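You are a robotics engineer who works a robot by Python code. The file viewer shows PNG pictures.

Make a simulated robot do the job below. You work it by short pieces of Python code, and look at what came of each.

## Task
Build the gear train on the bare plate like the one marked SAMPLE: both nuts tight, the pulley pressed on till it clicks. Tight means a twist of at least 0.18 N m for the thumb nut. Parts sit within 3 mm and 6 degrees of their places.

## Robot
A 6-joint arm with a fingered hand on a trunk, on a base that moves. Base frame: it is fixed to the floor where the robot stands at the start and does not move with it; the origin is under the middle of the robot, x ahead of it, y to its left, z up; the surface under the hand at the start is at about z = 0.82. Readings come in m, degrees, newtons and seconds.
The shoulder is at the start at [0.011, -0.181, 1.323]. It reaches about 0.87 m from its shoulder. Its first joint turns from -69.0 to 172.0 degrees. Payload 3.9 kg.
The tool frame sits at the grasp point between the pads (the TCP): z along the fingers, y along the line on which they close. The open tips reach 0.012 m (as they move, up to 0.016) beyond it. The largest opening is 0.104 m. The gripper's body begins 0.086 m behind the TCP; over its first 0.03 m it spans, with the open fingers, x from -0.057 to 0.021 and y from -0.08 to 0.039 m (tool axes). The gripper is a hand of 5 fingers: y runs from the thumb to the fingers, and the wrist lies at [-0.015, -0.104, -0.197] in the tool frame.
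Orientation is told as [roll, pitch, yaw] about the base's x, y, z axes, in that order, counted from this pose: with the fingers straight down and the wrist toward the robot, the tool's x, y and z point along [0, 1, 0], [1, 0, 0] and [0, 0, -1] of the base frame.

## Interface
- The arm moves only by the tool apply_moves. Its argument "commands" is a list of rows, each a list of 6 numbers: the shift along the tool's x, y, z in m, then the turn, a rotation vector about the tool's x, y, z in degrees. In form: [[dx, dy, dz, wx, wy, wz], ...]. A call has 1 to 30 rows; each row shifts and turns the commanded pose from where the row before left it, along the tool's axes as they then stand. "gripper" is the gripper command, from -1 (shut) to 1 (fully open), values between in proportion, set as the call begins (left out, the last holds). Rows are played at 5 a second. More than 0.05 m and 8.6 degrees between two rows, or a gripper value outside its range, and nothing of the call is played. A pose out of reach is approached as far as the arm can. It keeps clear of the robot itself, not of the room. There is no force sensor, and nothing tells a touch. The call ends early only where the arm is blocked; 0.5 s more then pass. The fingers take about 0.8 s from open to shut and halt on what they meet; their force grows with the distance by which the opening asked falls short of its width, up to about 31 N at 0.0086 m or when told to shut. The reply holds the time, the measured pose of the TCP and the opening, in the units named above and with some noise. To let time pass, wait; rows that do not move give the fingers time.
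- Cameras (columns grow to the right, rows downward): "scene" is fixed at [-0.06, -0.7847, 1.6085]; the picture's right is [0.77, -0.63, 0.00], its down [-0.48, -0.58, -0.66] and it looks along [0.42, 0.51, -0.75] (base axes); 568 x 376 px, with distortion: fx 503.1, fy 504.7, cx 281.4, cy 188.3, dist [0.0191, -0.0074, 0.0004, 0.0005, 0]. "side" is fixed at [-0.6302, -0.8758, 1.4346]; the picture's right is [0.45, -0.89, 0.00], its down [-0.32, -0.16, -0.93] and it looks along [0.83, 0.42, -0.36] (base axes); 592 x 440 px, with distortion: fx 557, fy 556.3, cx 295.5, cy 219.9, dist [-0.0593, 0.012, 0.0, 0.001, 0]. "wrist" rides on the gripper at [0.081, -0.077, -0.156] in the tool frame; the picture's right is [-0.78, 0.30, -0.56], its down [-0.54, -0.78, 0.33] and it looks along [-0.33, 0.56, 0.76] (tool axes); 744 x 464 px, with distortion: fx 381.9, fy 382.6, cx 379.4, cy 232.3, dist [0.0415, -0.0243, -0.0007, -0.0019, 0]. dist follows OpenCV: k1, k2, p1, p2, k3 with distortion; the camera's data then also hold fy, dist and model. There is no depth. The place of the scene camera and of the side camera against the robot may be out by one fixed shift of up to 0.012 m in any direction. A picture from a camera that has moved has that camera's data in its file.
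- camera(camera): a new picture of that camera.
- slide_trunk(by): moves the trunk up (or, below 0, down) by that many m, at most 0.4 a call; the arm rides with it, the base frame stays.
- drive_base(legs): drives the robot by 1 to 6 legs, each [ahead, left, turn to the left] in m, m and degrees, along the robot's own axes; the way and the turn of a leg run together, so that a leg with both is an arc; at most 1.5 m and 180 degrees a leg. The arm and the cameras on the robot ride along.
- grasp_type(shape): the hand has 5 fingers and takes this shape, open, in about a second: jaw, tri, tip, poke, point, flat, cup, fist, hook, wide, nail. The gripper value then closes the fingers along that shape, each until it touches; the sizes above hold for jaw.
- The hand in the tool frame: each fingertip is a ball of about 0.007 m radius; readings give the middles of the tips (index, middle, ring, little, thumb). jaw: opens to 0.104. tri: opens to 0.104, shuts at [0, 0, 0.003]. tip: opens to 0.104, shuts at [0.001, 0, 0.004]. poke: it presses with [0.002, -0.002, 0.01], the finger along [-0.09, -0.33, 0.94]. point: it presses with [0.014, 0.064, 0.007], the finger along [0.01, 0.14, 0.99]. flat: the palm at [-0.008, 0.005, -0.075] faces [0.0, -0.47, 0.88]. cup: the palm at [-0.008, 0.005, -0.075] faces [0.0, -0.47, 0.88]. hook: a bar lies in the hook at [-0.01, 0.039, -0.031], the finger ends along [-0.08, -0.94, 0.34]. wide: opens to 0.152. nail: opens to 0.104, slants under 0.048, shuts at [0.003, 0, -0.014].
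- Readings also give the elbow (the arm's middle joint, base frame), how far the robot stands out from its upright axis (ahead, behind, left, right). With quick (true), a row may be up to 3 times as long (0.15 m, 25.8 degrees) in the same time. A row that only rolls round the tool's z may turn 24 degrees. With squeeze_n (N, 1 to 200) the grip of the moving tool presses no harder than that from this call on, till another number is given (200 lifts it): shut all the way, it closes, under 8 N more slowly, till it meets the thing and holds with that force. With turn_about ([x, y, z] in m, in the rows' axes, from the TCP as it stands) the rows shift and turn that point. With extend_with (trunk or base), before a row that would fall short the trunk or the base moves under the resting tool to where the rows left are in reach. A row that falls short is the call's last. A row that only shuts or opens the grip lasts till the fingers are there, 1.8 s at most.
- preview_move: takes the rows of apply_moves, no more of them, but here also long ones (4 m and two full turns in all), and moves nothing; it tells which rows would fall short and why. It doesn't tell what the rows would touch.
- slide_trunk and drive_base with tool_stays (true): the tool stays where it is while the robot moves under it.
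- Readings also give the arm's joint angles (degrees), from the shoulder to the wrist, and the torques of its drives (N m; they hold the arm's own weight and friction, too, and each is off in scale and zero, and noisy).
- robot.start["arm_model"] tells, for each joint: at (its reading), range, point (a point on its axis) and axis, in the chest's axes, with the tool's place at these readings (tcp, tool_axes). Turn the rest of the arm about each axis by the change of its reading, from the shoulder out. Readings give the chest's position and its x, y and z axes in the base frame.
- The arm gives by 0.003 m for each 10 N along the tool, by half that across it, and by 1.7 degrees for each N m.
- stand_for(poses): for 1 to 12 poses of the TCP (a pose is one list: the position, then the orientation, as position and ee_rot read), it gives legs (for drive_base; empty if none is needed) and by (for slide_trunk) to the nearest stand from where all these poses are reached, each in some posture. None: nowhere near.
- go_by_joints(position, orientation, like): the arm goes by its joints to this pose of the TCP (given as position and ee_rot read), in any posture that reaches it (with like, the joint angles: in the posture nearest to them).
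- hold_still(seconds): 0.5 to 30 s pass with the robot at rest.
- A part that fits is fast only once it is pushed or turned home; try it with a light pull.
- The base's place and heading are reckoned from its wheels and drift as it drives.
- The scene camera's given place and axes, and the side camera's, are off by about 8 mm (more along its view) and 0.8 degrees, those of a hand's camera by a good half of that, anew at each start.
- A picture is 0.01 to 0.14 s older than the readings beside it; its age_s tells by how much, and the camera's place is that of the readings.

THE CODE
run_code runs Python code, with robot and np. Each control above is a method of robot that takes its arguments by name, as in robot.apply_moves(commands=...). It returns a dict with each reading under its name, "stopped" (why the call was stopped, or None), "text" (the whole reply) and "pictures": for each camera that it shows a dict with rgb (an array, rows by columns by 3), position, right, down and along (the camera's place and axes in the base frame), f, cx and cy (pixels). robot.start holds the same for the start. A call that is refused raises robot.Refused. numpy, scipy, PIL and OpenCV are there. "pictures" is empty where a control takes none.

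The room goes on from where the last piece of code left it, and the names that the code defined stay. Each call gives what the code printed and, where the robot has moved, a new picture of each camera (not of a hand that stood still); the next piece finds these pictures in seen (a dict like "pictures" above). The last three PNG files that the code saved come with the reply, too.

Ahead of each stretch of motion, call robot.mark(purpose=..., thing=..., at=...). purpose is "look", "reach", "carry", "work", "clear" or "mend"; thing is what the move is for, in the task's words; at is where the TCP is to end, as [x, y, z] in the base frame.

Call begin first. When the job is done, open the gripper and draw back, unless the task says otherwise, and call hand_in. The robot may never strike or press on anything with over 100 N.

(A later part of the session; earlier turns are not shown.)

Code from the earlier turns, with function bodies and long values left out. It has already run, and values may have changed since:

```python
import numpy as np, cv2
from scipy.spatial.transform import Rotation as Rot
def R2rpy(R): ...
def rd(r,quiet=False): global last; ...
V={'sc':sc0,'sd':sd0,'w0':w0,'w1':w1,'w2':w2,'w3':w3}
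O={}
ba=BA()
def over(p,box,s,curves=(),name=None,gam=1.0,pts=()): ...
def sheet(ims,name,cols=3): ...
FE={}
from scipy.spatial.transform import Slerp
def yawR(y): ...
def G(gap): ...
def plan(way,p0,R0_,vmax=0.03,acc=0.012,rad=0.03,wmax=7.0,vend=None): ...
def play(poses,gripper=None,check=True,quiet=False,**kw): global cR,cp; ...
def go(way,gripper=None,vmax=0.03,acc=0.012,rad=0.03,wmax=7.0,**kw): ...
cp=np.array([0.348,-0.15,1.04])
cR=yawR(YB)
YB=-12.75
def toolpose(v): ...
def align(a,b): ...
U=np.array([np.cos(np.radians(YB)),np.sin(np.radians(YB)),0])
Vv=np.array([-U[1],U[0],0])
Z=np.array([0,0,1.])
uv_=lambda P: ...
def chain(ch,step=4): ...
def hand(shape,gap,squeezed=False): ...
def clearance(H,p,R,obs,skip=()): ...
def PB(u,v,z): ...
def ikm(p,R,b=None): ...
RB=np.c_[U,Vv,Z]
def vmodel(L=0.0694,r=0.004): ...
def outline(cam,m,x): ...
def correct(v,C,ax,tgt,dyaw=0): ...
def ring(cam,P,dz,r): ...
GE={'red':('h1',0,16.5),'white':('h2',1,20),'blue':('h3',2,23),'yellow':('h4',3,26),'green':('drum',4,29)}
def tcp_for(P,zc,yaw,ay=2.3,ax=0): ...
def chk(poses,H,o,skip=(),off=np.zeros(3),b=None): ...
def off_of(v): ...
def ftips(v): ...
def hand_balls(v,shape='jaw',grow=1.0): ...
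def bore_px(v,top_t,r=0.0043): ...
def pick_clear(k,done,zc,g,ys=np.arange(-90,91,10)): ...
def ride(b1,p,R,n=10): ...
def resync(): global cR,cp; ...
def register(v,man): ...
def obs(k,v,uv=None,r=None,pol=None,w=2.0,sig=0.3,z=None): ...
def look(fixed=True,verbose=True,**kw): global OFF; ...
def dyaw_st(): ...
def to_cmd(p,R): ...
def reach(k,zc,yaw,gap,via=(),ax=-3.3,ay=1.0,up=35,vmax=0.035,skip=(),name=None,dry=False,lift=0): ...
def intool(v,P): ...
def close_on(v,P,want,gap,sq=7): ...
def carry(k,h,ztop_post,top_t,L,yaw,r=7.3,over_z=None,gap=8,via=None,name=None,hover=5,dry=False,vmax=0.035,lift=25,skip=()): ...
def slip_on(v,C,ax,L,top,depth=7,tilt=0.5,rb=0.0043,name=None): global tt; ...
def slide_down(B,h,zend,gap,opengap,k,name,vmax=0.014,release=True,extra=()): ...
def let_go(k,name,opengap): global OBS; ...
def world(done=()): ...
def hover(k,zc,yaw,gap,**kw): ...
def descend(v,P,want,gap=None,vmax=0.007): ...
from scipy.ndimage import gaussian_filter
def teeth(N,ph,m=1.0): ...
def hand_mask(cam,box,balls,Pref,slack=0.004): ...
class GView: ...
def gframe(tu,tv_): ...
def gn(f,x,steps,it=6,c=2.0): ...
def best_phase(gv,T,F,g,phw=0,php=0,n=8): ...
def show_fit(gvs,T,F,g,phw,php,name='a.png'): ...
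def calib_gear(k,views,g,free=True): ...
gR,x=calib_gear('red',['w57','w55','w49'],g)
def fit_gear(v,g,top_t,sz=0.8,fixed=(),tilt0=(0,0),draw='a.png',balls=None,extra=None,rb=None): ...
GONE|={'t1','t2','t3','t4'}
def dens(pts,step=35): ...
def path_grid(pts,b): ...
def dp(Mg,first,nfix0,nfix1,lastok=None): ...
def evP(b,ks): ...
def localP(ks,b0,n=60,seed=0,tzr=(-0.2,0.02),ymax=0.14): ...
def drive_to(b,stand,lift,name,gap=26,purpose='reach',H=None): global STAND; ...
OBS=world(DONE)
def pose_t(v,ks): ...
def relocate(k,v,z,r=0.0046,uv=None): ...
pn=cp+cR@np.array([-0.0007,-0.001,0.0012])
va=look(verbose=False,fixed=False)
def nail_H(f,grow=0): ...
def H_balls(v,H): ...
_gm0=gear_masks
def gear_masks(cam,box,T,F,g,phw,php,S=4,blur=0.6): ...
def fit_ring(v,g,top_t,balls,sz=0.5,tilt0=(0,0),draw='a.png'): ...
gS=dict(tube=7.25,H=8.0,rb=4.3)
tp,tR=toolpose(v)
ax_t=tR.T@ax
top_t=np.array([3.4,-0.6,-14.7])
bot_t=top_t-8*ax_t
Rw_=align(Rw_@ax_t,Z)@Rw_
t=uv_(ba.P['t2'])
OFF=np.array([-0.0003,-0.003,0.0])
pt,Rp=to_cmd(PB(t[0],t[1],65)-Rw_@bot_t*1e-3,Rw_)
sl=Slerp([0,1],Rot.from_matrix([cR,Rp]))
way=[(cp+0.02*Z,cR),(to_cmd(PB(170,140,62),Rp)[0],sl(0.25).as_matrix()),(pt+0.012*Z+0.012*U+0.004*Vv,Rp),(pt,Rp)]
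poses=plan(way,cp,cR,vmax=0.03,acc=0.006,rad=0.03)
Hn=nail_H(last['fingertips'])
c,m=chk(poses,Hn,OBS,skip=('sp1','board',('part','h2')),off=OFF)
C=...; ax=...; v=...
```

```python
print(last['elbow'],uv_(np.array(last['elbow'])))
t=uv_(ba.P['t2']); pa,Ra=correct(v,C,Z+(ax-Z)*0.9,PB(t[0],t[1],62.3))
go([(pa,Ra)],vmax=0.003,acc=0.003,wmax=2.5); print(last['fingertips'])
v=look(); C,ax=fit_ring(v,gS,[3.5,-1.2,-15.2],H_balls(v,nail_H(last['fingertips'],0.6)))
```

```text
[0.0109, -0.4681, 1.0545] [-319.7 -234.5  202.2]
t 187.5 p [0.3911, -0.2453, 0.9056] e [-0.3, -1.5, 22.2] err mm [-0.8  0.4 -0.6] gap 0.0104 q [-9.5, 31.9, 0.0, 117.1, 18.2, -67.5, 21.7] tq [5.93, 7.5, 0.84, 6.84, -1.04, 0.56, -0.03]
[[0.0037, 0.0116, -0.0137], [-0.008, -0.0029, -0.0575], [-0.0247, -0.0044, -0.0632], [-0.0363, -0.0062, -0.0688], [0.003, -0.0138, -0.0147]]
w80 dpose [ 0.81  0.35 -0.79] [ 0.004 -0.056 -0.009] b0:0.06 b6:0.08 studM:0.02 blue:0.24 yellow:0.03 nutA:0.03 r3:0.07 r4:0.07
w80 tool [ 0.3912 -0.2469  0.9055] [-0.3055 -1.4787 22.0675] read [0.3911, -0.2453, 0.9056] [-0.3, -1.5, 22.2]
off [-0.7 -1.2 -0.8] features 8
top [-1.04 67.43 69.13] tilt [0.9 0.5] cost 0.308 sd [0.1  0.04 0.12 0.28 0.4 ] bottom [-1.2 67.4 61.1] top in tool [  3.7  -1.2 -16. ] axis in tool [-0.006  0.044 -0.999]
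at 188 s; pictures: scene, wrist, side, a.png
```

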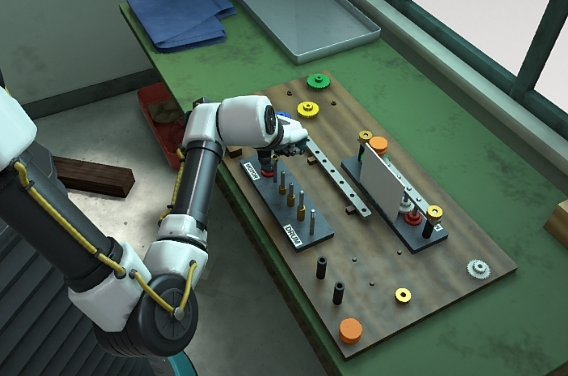

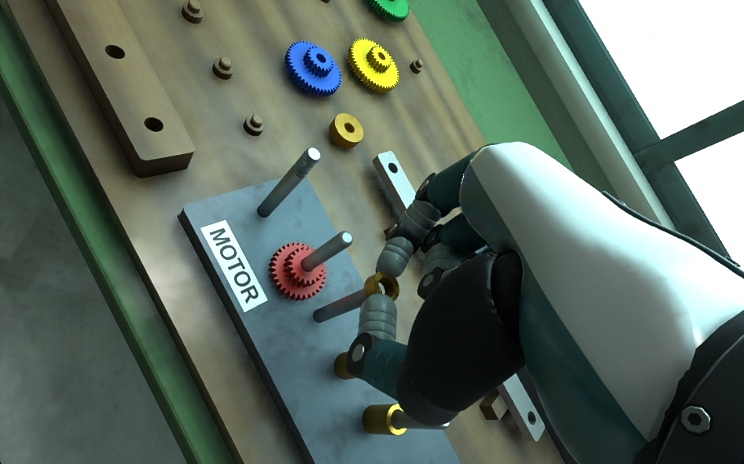

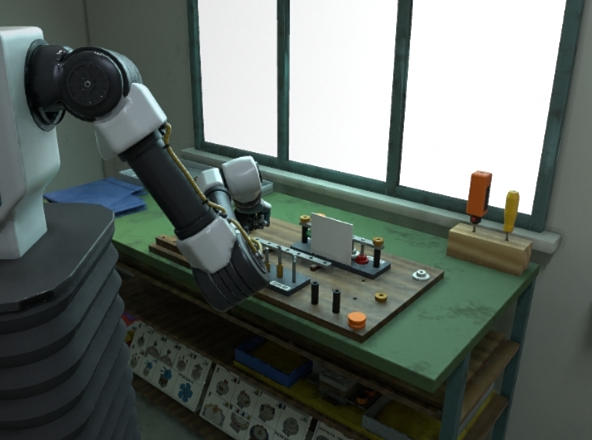

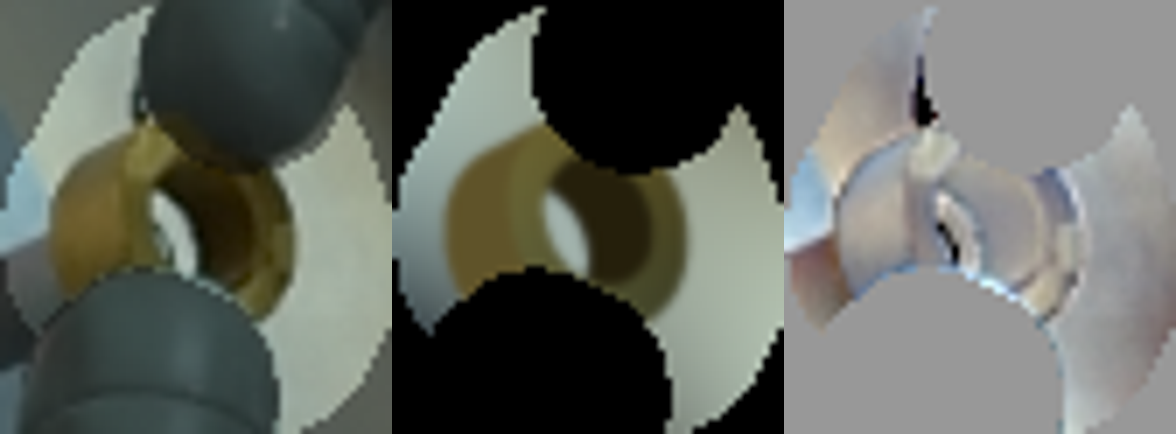

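```python
p1=cp+0.0005*U-0.0003*Vv
play([(p1-0.0005*Z,cR)]+plan([(p1-0.009*Z,cR)],p1-0.0005*Z,cR,vmax=0.003,acc=0.003)); print(last['fingertips'])
v=look(verbose=False)
over(V[v],(320,230,450,340),7,[],'a.png',gam=0.6)
```

```text
t 189.0 p [0.3921, -0.2455, 0.8979] e [-0.4, -1.5, 22.3] err mm [-0.2  0.6  0.7] gap 0.0102 q [-9.3, 30.9, 0.0, 115.7, 17.7, -66.3, 20.7] tq [4.66, 7.67, 0.71, 7.31, -1.0, 0.75, 0.04]
[[0.0037, 0.0116, -0.0137], [-0.008, -0.0029, -0.0575], [-0.0247, -0.0044, -0.0632], [-0.0363, -0.0062, -0.0688], [0.0025, -0.0131, -0.0151]]
w81 tool [ 0.3925 -0.247   0.8971] [-0.3444 -1.4768 22.1105] read [0.3921, -0.2455, 0.8979] [-0.4, -1.5, 22.3]
off [ 0.2 -1.  -0.2] features 8
at 189 s; pictures: scene, wrist, side, a.png
```

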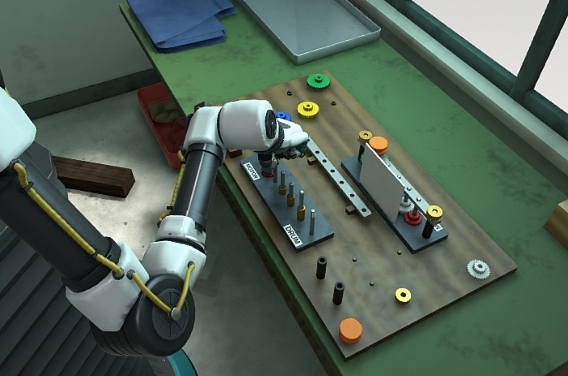

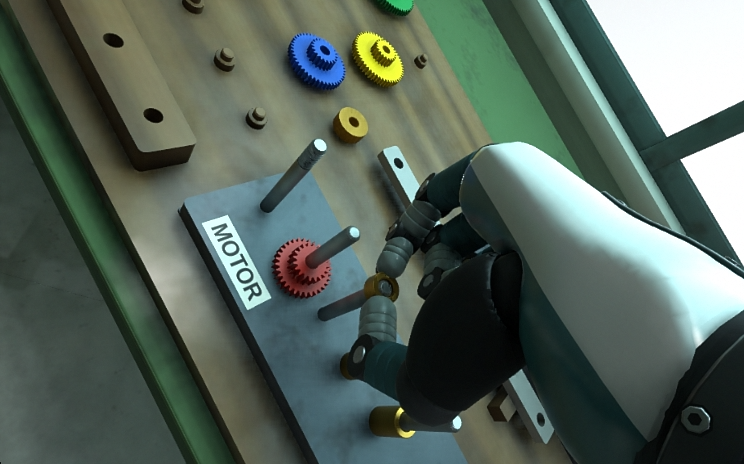

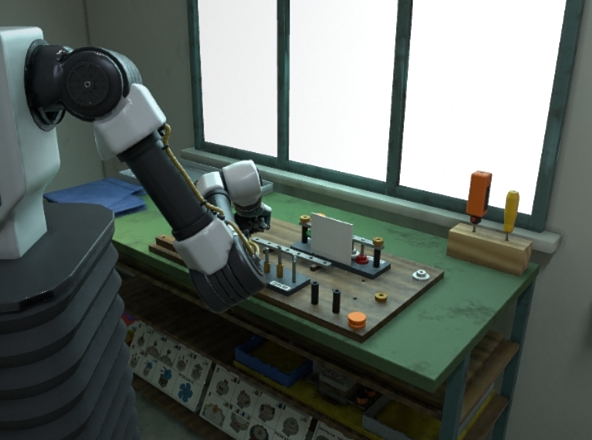

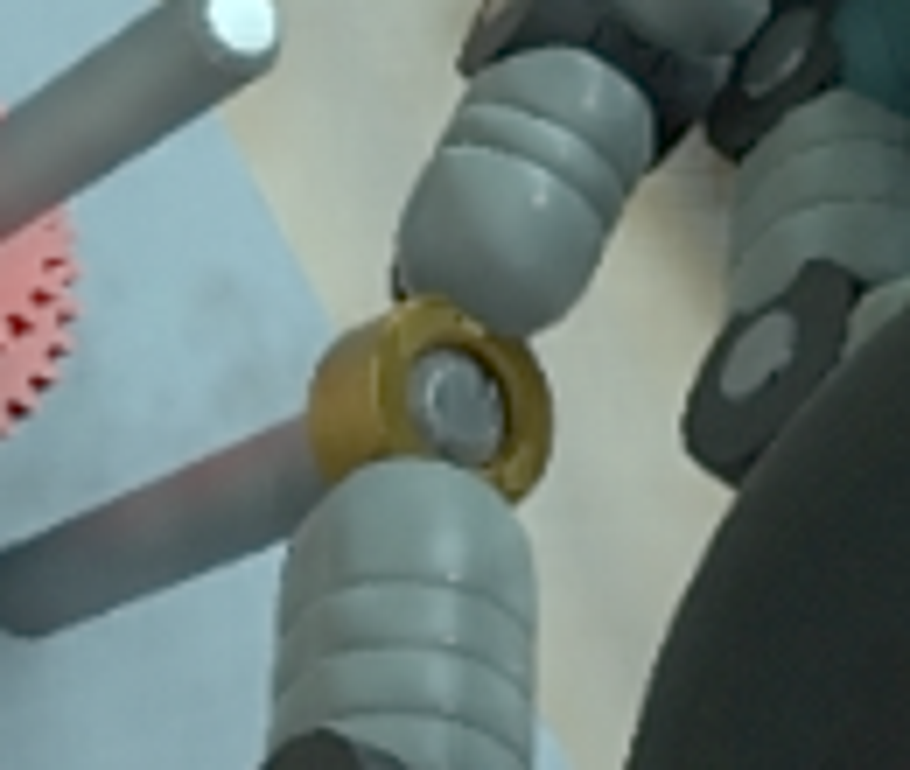

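```python
Hn=nail_H(last['fingertips']); poses=plan([(cp-0.028*Z,cR)],cp,cR,vmax=0.009,acc=0.005); c,m=chk(poses,Hn,OBS,off=OFF,skip=(('index','h2'),('thumb','h2')))
if c>1.5:
    play(poses); let_go('sp1','shortest spacer',24); print(last['fingertips'])
    v=look(fixed=False,verbose=False); cam=ba.cam(v)
    over(V[v],(280,200,450,370),5,[(ring(cam,ba.P['h2'],8,7.25),'cyan')],'a.png',gam=0.6)
    ph,Rh=to_cmd(*tcp_for(ba.P['white'],1.2+17,-22,ay=1.5,ax=-2.7))
    def wy(u,v_,z,y): return to_cmd(PB(u,v_,z),yawR(YB+y))
    way=[(cp+0.055*Z,cR),wy(35,25,112,15),wy(110,-70,137,-15),wy(195,-205,125,-28),(ph+0.04*Z,Rh),(ph,Rh)]
    poses=plan(way,cp,cR,vmax=0.04,acc=0.008,rad=0.05); Ho=nail_H(last['fingertips']); Ho.update({k:hand('tip',24)[k] for k in ('middle','ring','little')})
    print(chk(poses[3:],Ho,OBS,off=OFF)); print([round(float(ikm(p,R)[0])) for p,R in poses]); print(clearance(hand('jaw',104),ph,Rh,OBS)[:2])
```

```text
rows 5 clear (1.8, 'middle', 'h2') at 3 ik min 29 at 0
t 190.5 p [0.3921, -0.2465, 0.8684] e [-0.4, -1.5, 22.3] err mm [-0.2 -0.4 -0.8] gap 0.0103 q [-9.8, 28.2, 0.0, 111.5, 16.2, -62.2, 18.3] tq [6.1, 6.86, 0.45, 6.82, -1.07, 0.54, -0.1]
[[0.0026, 0.019, -0.0144], [-0.0081, -0.0044, -0.0473], [-0.0251, -0.0082, -0.0555], [-0.0364, -0.0076, -0.0637], [0.0019, -0.02, -0.0141]]
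w82 tool [ 0.3918 -0.2482  0.8684] [-0.3476 -1.4919 22.1072] read [0.3923, -0.2461, 0.8682] [-0.4, -1.5, 22.3]
off [-0.5 -2.1 -0.8] features 6
rows 19 clear (25.7, 'thumb', 'h3') at 0 ik min 16 at 10
(25.68691943242738, 16.14613344347267)
[32, 29, 26, 24, 24, 23, 24, 25, 27, 26, 25, 23, 19, 16, 17, 22, 28, 32, 33, 31, 30, 30]
[(26.25637571554338, 'index', 'board'), (26.25637571554338, 'middle', 'board')]
at 192 s; pictures: scene, wrist, side, a.png
```

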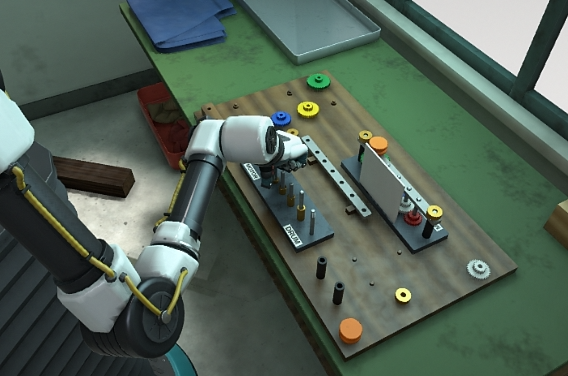

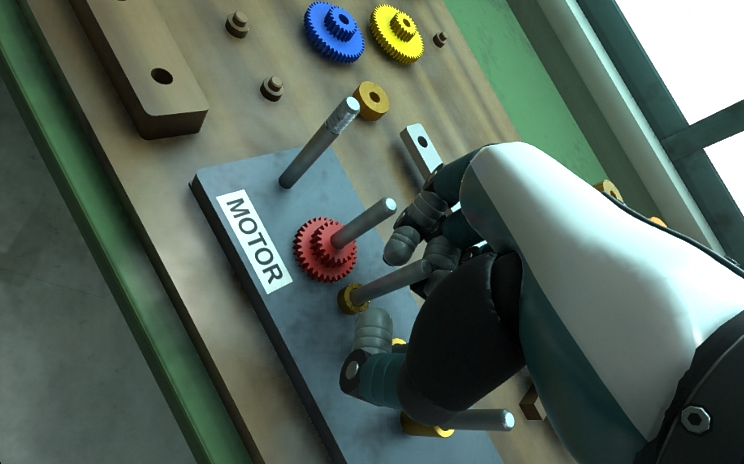

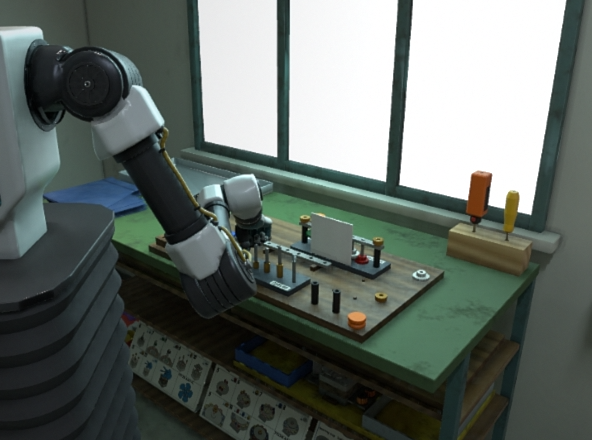

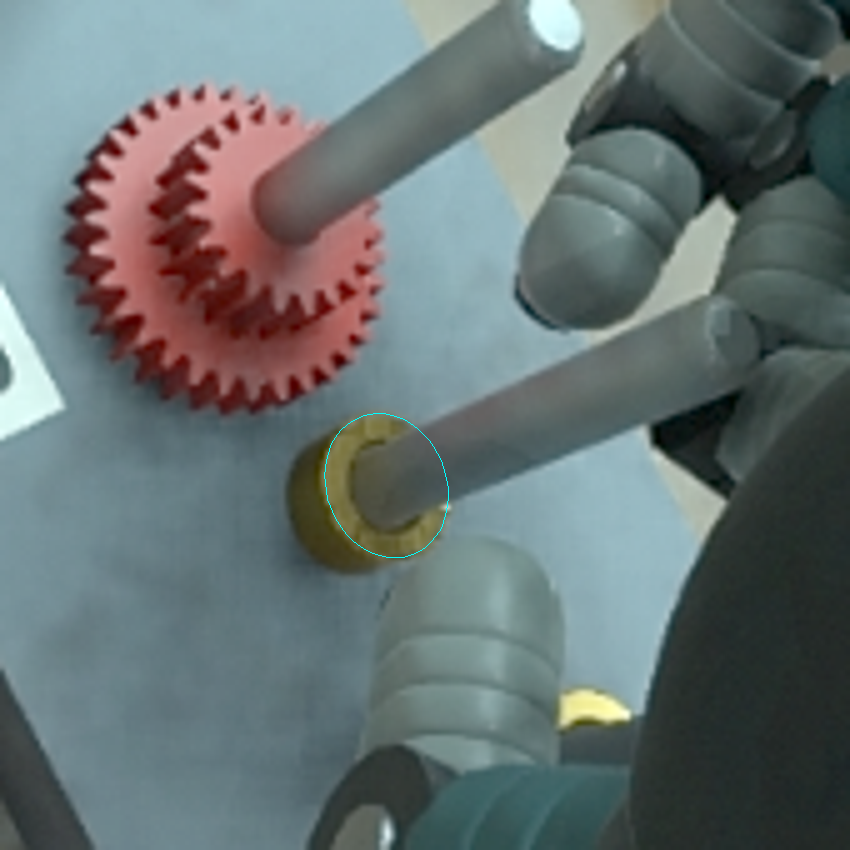

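```python
way[0]=(cp+0.075*Z,cR); way[1]=wy(35,25,118,15)
poses=plan(way,cp,cR,vmax=0.04,acc=0.008,rad=0.04); print([round(clearance(Ho,p+OFF,R,OBS)[0][0]) for p,R in poses])
robot.mark(purpose='reach',thing='white gear',at=[float(x) for x in ph])
play(poses); r=rd(robot.grasp_type(shape='jaw'),True)
v=look(); print(intool(v,ba.P['white']),last['fingertips'])
```

```text
[3, 4, 13, 36, 48, 57, 66, 67, 66, 60, 55, 51, 47, 46, 48, 52, 49, 54, 66, 49, 35, 29]
t 197.4 p [0.5346, -0.6223, 0.8736] e [-0.1, -0.1, -34.9] err mm [-2.8 -1.2 -1.2] gap 0.024 q [12.7, 52.3, 0.0, 50.1, 26.5, -47.8, 44.5] tq [7.17, 16.77, 0.43, 4.23, -0.96, 0.48, 0.02]
w83 dpose [-0.82  0.2  -0.23] [ 0.004  0.013 -0.001] white:0.01
w83 tool [ 0.5337 -0.6245  0.874 ] [ -0.0492   0.0646 -35.119 ] read [0.5347, -0.6224, 0.8734] [-0.1, 0.0, -34.9]
off [-3.7 -3.4 -0.8] features 1
[-0.5  2.9 20.4] [[0.006, 0.0525, 0.0042], [-0.0108, 0.0528, 0.0042], [-0.0279, 0.0529, 0.0016], [-0.0442, 0.0485, -0.0143], [0.0003, -0.0575, 0.0012]]
at 199 s; pictures: scene, wrist, side
```

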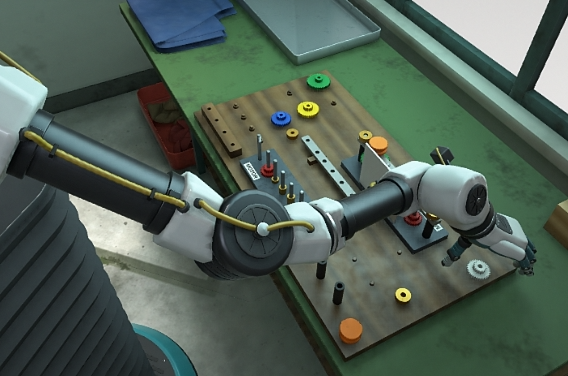

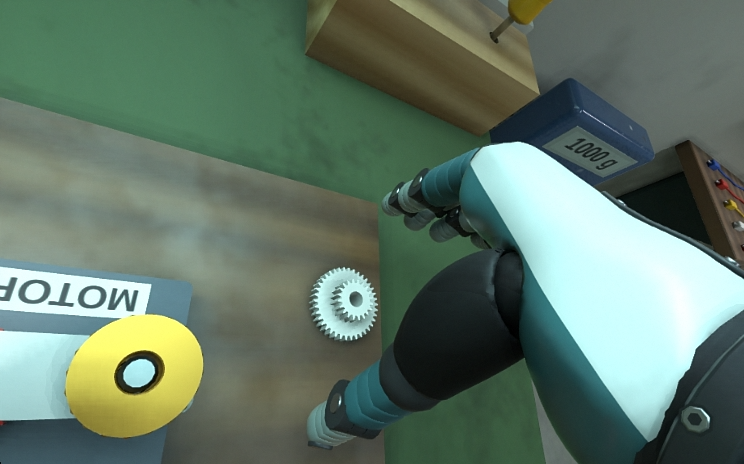

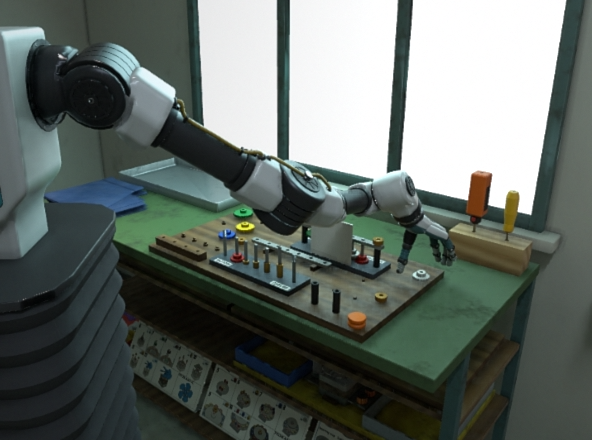

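```python
FE['SnutM']=(0.013,2); FE['SnutD']=(0.013,2); GONE|={'SnutM','SnutD'}
for key in [k for k in O if k[0]=='SnutM']: print(key); ba.sig[key]=1.5
for vv,uv in ((v,(134,376)),('w49',(361,142)),('w50',(559,76)),('w64',(545,124)),('w65',(530,134))): obs('SnutM',vv,uv,r=0.013,pol=2,w=3,sig=0.3)
ba.solve(0); print(uv_(ba.P['SnutM']),uv_(ba.P['white']),intool(v,ba.P['white']),off_of(v)[0]*1e3)
g=dict(gR,Nw=38); gv=GView(ba.cam(v),V[v],ba.P['white'],g)
for Nw in (37,38,39,40): print('Nw',Nw,np.round(best_phase(gv,ba.P['white'],gframe(0,0),dict(g,Nw=Nw)),2))
gW,x=calib_gear('white',[v,'w57'],g)
C,ax,x=fit_gear(v,dict(gR,Nw=38),intool(v,ba.P['white']),sz=5,draw='b.png')
```

```text
('SnutM', 'sc')
('SnutM', 'sd')
('SnutM', 'w0')
SnutM w83 [139.93 371.92] d [ 5.93 -4.08] r 12.87 rms 0.30 s 43 [ 186.1 -177.    69. ]
SnutM w49 [363.51 138.54] d [ 2.51 -3.46] r 12.89 rms 0.11 s 75 [ 187.6 -177.2   69. ]
SnutM w50 [560.    73.77] d [ 1.   -2.23] r 13.08 rms 0.11 s 67 [ 190.7 -176.9   69. ]
SnutM w64 [546.39 124.33] d [1.39 0.33] r 12.93 rms 0.13 s 54 [ 189.  -177.6   69. ]
SnutM w65 [531.02 134.07] d [1.02 0.07] r 12.94 rms 0.11 s 49 [ 189.1 -177.6   69. ]
he [ 2.18   5.17   1.59   0.237  0.105 -0.017] +- [0.13  0.13  0.24  0.022 0.022 0.028]
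[ 186.3 -177.1   70.2] [ 227.3 -273.3    1.3] [-0.5  2.8 20.3] [-3.5354 -3.6555 -0.9329]
Nw 37 [   0.06   -0.14 2996.41 5673.66]
Nw 38 [   -0.04    -0.14 13089.77  5731.9 ]
Nw 39 [  -0.01   -0.14 3355.31 5766.97]
Nw 40 [   0.04   -0.14 2910.91 5796.83]
white [ 0.071  0.116 -0.038 -0.036 -0.134  8.99  14.461  3.999] 0.378 [0.009 0.011 0.016 0.    0.001 0.017 0.078 0.016] phase deg [-2.073  -7.6737]
top [ 226.86 -271.91    3.67] tilt [0.1 0.5] phase [-2.1 -7.9] cost 0.379 sd [0.01 0.02 0.03 0.05 0.06] bottom [ 226.8 -272.1  -12.2] top in tool [ 0.7  1.8 18. ]
at 199 s; pictures: a.png, b.png
```

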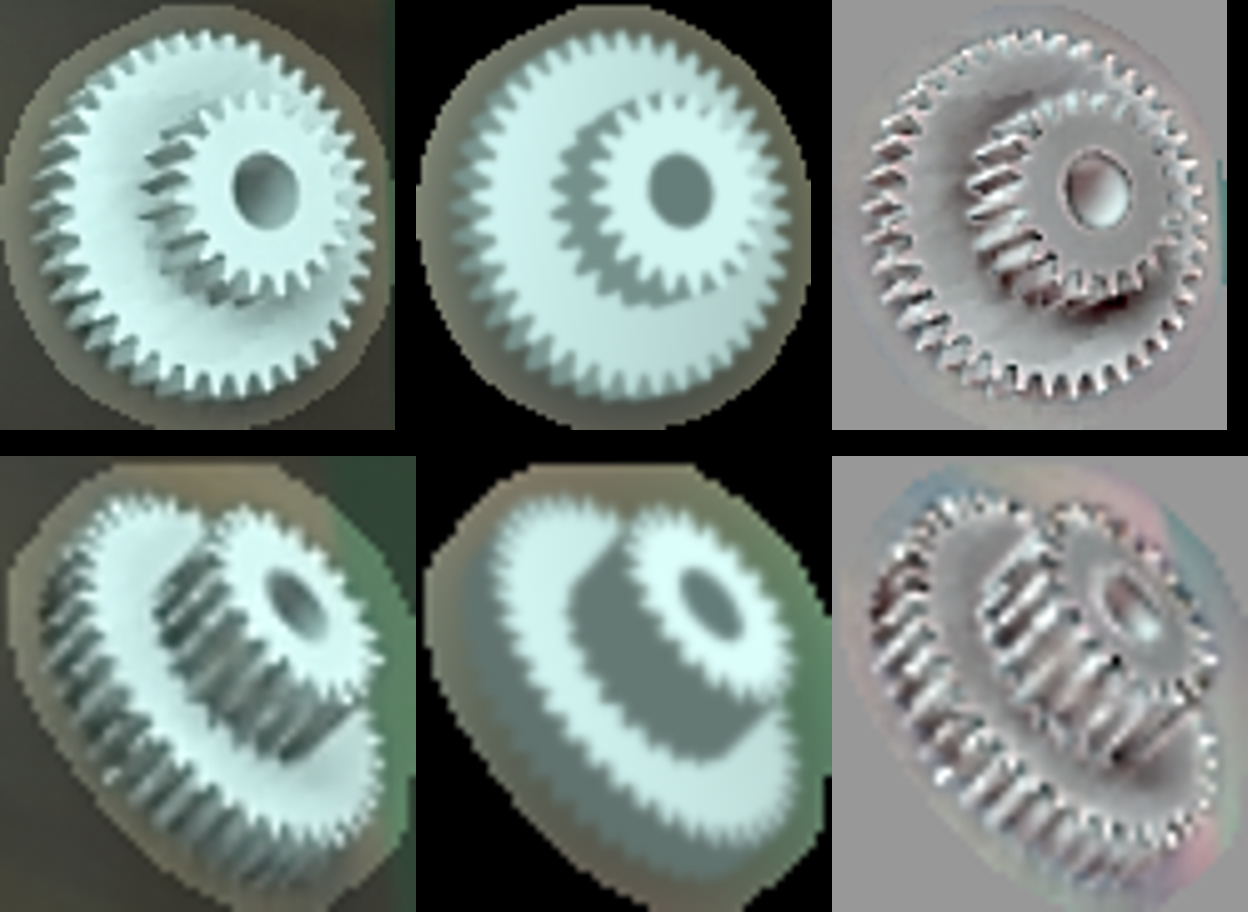

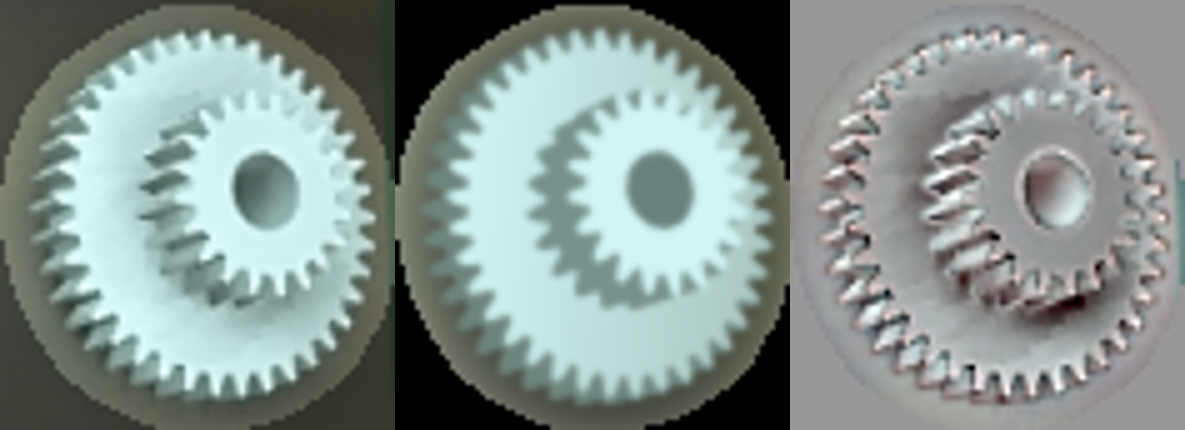

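```python
gW=dict(gR,Nw=38); GONE.discard('SnutM')
WG=(-2.7,1.3,3.6)
robot.mark(purpose='reach',thing='white gear',at=[float(x) for x in cp-0.017*Z])
r=play([(cp,cR)]*1,gripper=G(0.027),squeeze_n=200,quiet=True)
descend(v,ba.P['white'],WG,vmax=0.006)
v=look(fixed=False,verbose=False); obs('SnutM',v,w=2.5); obs('white',v); ba.solve(0); print(intool(v,ba.P['white']),last['fingertips'],off_of(v)[0]*1e3)
over(V[v],(320,240,440,350),7,[],'a.png',gam=0.9)
```

```text
t 202.0 p [0.5373, -0.6218, 0.8576] e [-0.1, 0.0, -34.9] err mm [-2.6 -1.6 -0.5] gap 0.0281 q [17.2, 49.8, 0.0, 43.7, 24.5, -45.0, 41.3] tq [8.0, 15.75, 0.53, 4.82, -1.03, 0.63, -0.08]
w84 tool [ 0.5368 -0.6246  0.8582] [ -0.008    0.1244 -35.0873] read [0.5373, -0.6218, 0.8576] [-0.1, 0.0, -34.9]
off [-3.1 -4.4  0.1] features 1
SnutM w84 [150.47 382.75] d [1.6  0.48] r 12.67 rms 0.14 s 32 [ 186.2 -177.4   70.2]
white w84 [373.18 298.08] d [0. 0.] r 4.12 rms 0.09 s 70 [ 227.3 -273.3    1.3]
he [ 2.18   5.16   1.57   0.236  0.105 -0.015] +- [0.13  0.13  0.24  0.022 0.022 0.028]
[-2.4  0.6  4.8] [[0.0067, 0.02, 0.0044], [-0.0106, 0.0209, 0.0039], [-0.028, 0.0204, 0.0008], [-0.0433, 0.0227, -0.0121], [0.0, -0.0217, 0.0029]] [-3.1611 -4.2342  0.2434]
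at 202 s; pictures: scene, wrist, side, a.png
```

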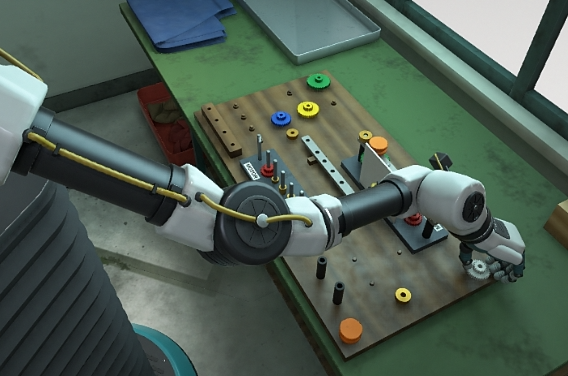

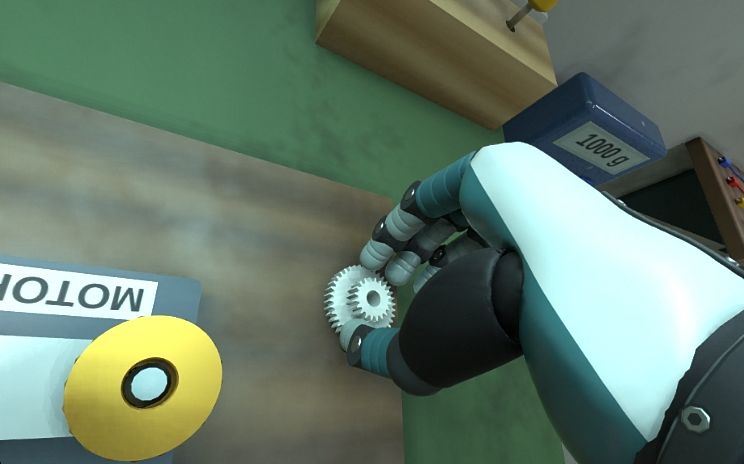

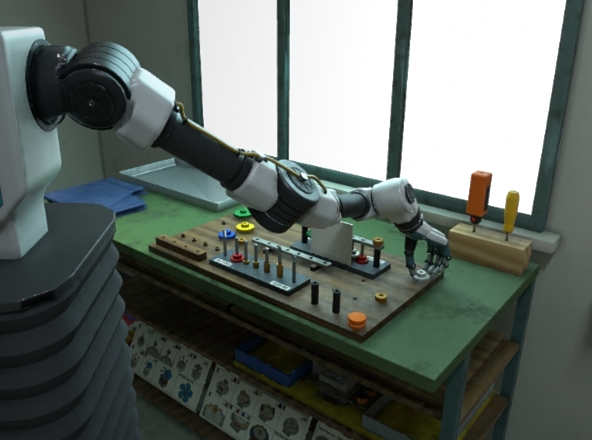

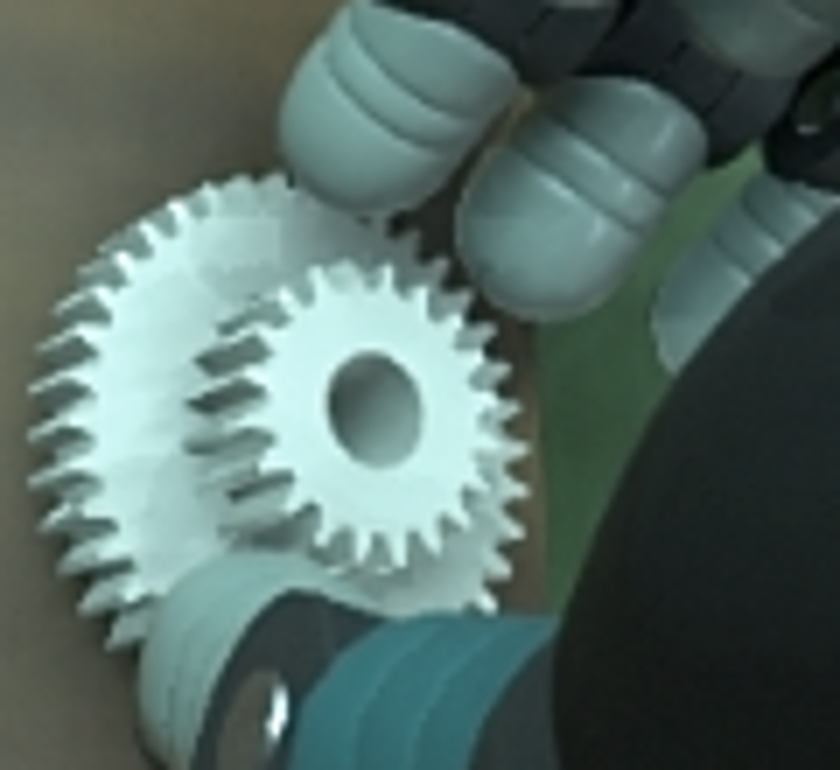

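```python
p1=cp+cR@np.array([0.0002,-0.0006,0.0008])
play([(p1,cR)],gripper=G(0.021),quiet=True)
p2=p1-0.0028*Z
play([(p2,cR)]); print(last['fingertips'])
play([(p2,cR)],gripper=G(0.011),squeeze_n=6); print(last['fingertips']); GONE.add('white')
va=look(fixed=False,verbose=False); obs('SnutM',va,w=2.5); print(intool(va,ba.P['white']))
robot.mark(purpose='carry',thing='white gear',at=[float(x) for x in ba.P['t2']+0.02*Z])
go([(cp+0.011*Z,cR)],vmax=0.005,acc=0.004); print(last['fingertips'])
v=look(verbose=False); print(bore_px(va,[-2.5,1,2.5]),bore_px(v,[-2.5,1,2.5]))
sheet([over(V[a],(320,245,425,350),7,[],gam=0.9) for a in (va,v)],'b.png',2)
C,ax,x=fit_gear(v,gW,[-2.5,1,2.6],sz=0.15,fixed=(0,))
```

```text
t 203.3 p [0.5374, -0.6213, 0.8555] e [-0.1, -0.2, -34.9] err mm [-2.1 -1.6  1. ] gap 0.022 q [17.4, 49.5, 0.0, 43.1, 24.1, -44.4, 41.3] tq [7.4, 14.48, 0.58, 3.52, -0.87, 0.19, -0.1]
[[0.0062, 0.0174, 0.0037], [-0.0112, 0.0169, 0.0037], [-0.0279, 0.0187, 0.0004], [-0.0436, 0.0203, -0.0116], [0.0001, -0.0199, 0.003]]
t 204.1 p [0.5373, -0.6214, 0.8559] e [-0.1, -0.2, -34.9] err mm [-2.2 -1.7  1.4] gap 0.0144 q [17.4, 49.5, 0.0, 43.1, 24.2, -44.4, 41.3] tq [6.83, 14.1, 0.78, 3.57, -0.66, 0.28, 0.0]
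[[0.0062, 0.0129, 0.004], [-0.0107, 0.0145, 0.0038], [-0.029, 0.0092, 0.0001], [-0.0418, 0.0111, -0.0121], [0.0006, -0.013, 0.002]]
no features
w85 tool [ 0.5356 -0.6242  0.8557] [  0.0947  -0.0632 -34.9905] read [0.5373, -0.6214, 0.8559] [-0.1, -0.2, -34.9]
off [-3.9 -4.5  1.2] features 0
SnutM w85 [156.68 377.84] d [4.04 5.18] r 12.61 rms 0.31 s 35 [ 185.3 -178.    70.3]
[-1.9  1.7  2.1]
t 205.2 p [0.5375, -0.6199, 0.8664] e [-0.2, 0.0, -34.9] err mm [-2.  -0.2  0.9] gap 0.014 q [15.1, 51.0, 0.0, 46.9, 25.3, -46.6, 42.9] tq [7.46, 16.15, 0.3, 5.55, -0.88, 0.42, 0.08]
[[0.0062, 0.0129, 0.004], [-0.0107, 0.0145, 0.0038], [-0.029, 0.0092, 0.0001], [-0.0418, 0.0111, -0.0121], [0.0006, -0.013, 0.002]]
no features
w86 tool [ 0.536  -0.6232  0.8674] [ -0.0152   0.0885 -35.1516] read [0.5375, -0.6199, 0.8664] [-0.2, 0.0, -34.9]
off [-3.5 -3.5  1.9] features 0
[376.9616 296.7008] [377.0466 296.3134]
top [ 227.22 -273.51   11.93] tilt [1.4 1.1] phase [-4.2 -9.9] cost 0.378 sd [0.02 0.03 0.05 0.13 0.15] bottom [ 226.8 -273.8   -3.9] top in tool [-3.2  2.   3.3]
at 205 s; pictures: scene, wrist, side, b.png, a.png
```

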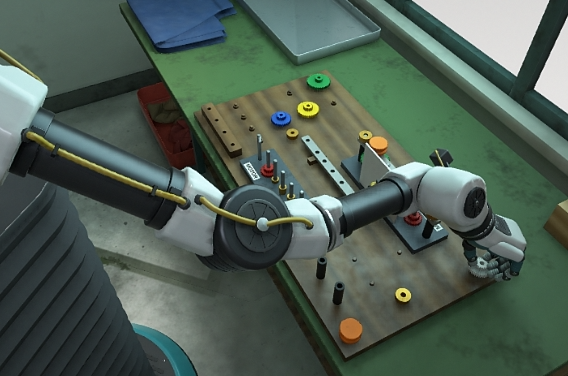

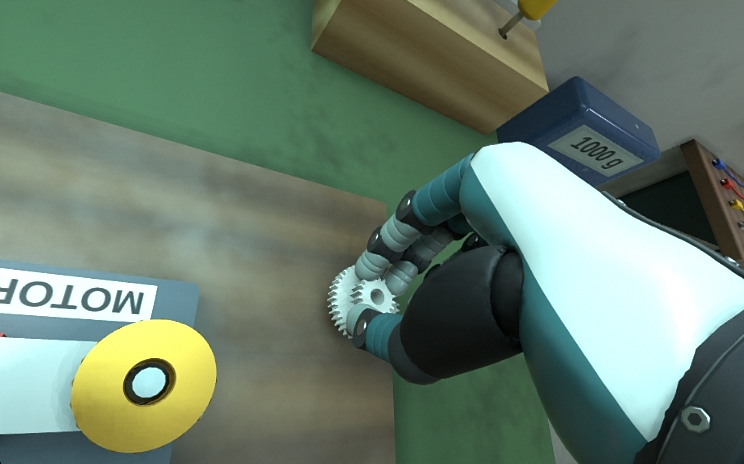

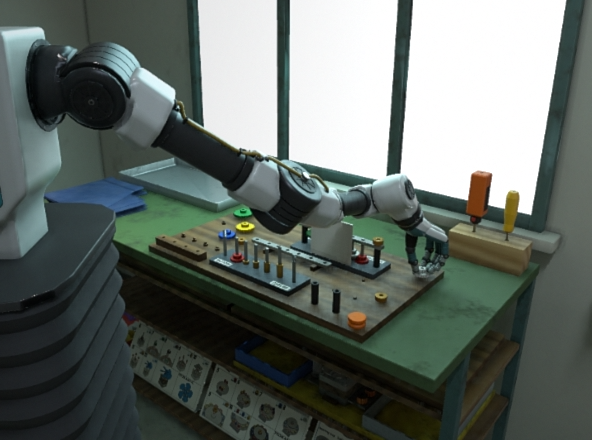

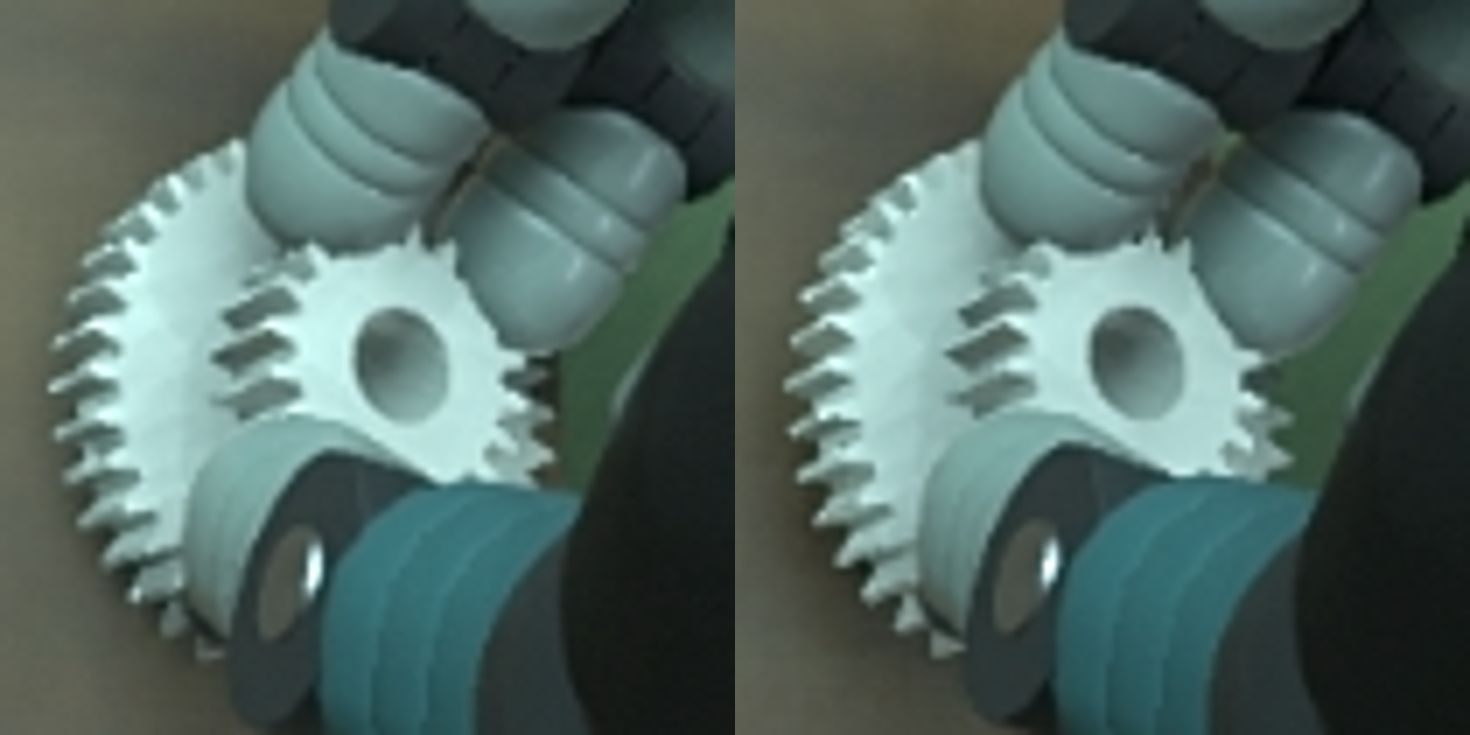

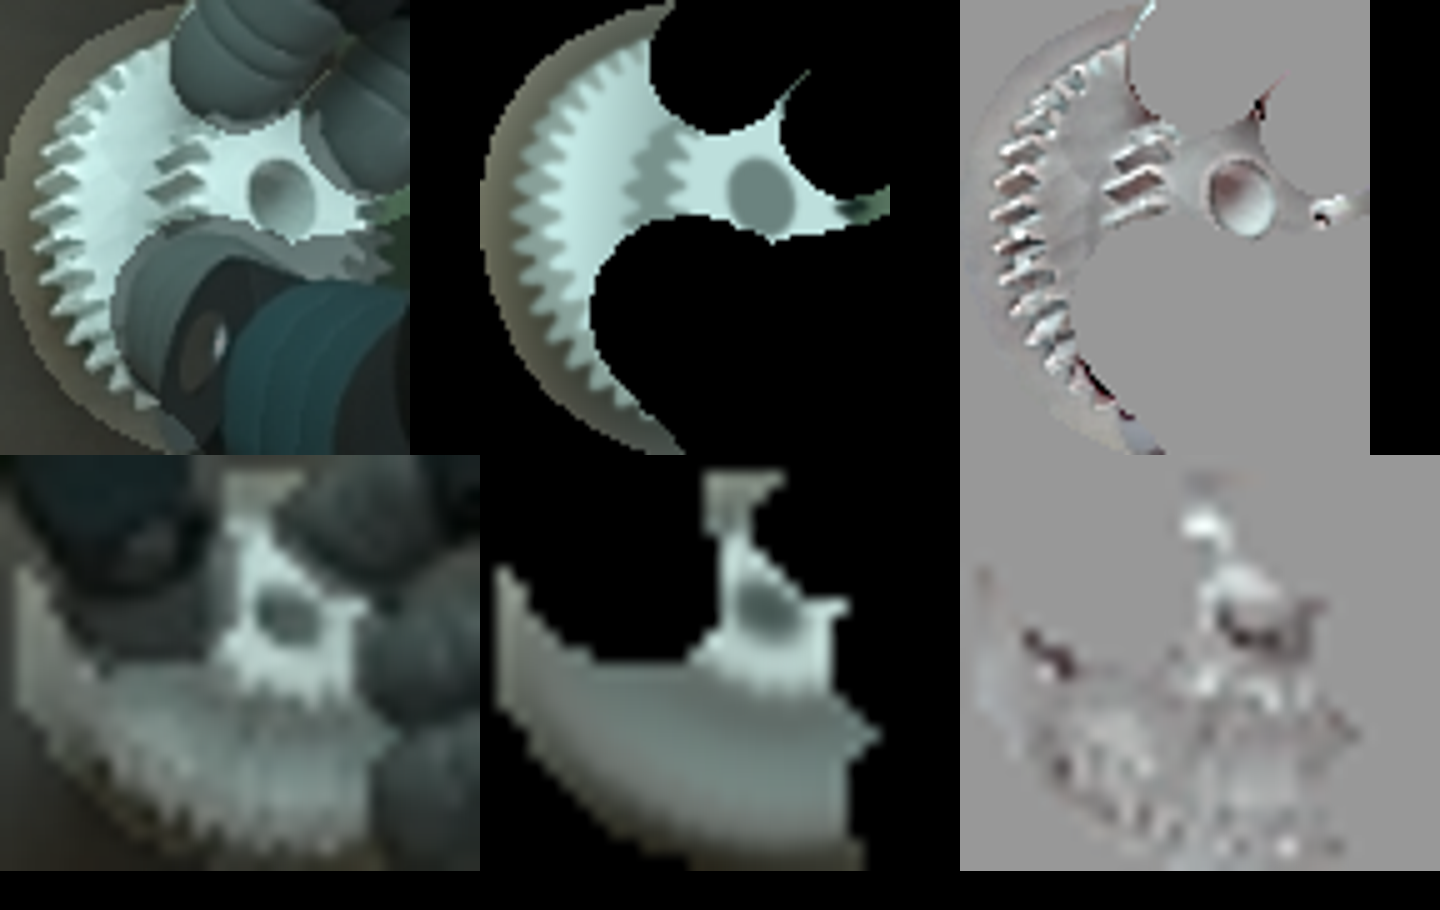

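```python
def seated_phase(v,k,g,ztop,draw=None,extra_posts=True):
    h=GE[k][0]; T=ba.P[h]+ztop*1e-3*Z; cam=ba.cam(v)
    balls=(hand_balls(v) if V[v]['rd'].get('shape')=='jaw' else H_balls(v,nail_H(V[v]['rd']['fingertips'],1)))
    balls+=[(ba.P[p]+z*1e-3*Z,0.0048) for p in ('h1','h2','h3','h4','drum') for z in np.arange(ztop+3,60 if p!='drum' else 76,2.)]
    gv=GView(cam,V[v],T,g,balls); phw,php,_,_=best_phase(gv,T,gframe(0,0),g)
    f=lambda x:np.r_[gv.res(T+RB@x[:3]*1e-3,gframe(0,0),g,x[3],x[4]),np.repeat(x[:2]/0.3,10),np.repeat(x[2]/2,10)]
    x,c,sd=gn(f,[0,0,0,phw,php],[.15,.15,.2,.008,.012 if g['Np']>0 else 0],it=8); print(k,'offset',np.round(x[:3],2),'phase',np.round(np.degrees(x[3:]),1),'cost %.2f'%c)
    if draw: show_fit([gv],T+RB@x[:3]*1e-3,gframe(0,0),g,x[3],x[4],draw)
    return np.degrees(x[3]),np.degrees(x[4])
def mesh_turn(php,phw,Nw,Np=20):
    """turn (deg) to give the wheel so that it meshes with the pinion on its left"""
    e=((-89.6-php)*Np/360+(90.4-phw)*Nw/360-0.5+0.5)%1-0.5
    return e*360/Nw
def yaw_of(v): return R2rpy(toolpose(v)[1])[2]-YB
for vv in ('w80','w82'): _,phR=seated_phase(vv,'red',gR,15.8)
phW=np.degrees(x[5]); y0=yaw_of(v); yaw=17+mesh_turn(phR,phW+17-y0,38); print('yaw',yaw,mesh_turn(phR,phW+yaw-y0,38))
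OFF=np.array([-0.0025,-0.0035,0.0]); top_t=[-3.0,1.5,2.6]
if carry('white','h2',60,top_t,15.8,yaw,r=20,gap=14,name='white gear',lift=35,vmax=0.034,via=[(PB(200,-210,128),0.0),(PB(110,-70,140),0.15),(PB(25,35,112),0.9),(PB(2,62,98),1.0)]):
    v=look(); print(last['fingertips']); C,ax,x=fit_gear(v,gW,top_t,sz=0.15)
    cam=ba.cam(v); over(V[v],(270,215,450,375),6,[(outline(cam,vmodel(0.0597),list(uv_(ba.P[k]))+[0,0]),'red') for k in ('h1','h2','h3')],'b.png',gam=0.7)
```

```text
red offset [-0.04 -0.26 -0.3 ] phase [-5.8 -1.3] cost 0.37
red offset [-0.05 -0.29 -0.43] phase [-6.  -1.4] cost 0.33
yaw 21.04029717603819 0.0
rows 20 clear (8.7, 'part', 'h1') at 19 ik min 8 at 3
t 210.4 p [0.3879, -0.2397, 0.9353] e [0.1, 0.0, 8.3] err mm [-0.3 -1.2 -0.3] gap 0.0116 q [-4.6, 25.3, 0.0, 120.5, 7.6, -81.1, 31.3] tq [6.18, 7.22, 0.02, 6.73, -0.93, 0.62, -0.08]
w87 dpose [-0.35  0.23  0.99] [-0.03  -0.041 -0.057] b0:0.09 b1:0.12 b6:0.22 studM:0.04 drum:0.03 blue:0.02 yellow:0.12 nutA:0.07 r3:0.07 r4:0.07
w87 tool [ 0.3873 -0.2416  0.9356] [0.1026 0.0067 8.1418] read [0.3879, -0.2397, 0.9353] [0.1, 0.0, 8.3]
off [-0.9 -3.1  0.1] features 10
[[0.0062, 0.0129, 0.004], [-0.0112, 0.0139, 0.0045], [-0.028, 0.0084, 0.0004], [-0.043, 0.0099, -0.0118], [0.0, -0.0142, 0.0036]]
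top [-1.24 66.28 80.82] tilt [7.3 1.4] phase [-2.3 -4.2] cost 0.727 sd [0.03 0.02 0.05 0.09 0.11] bottom [-3.3 65.9 65.1] top in tool [-3.6  0.1  2.6]
at 210 s; pictures: scene, wrist, side, a.png, b.png
```

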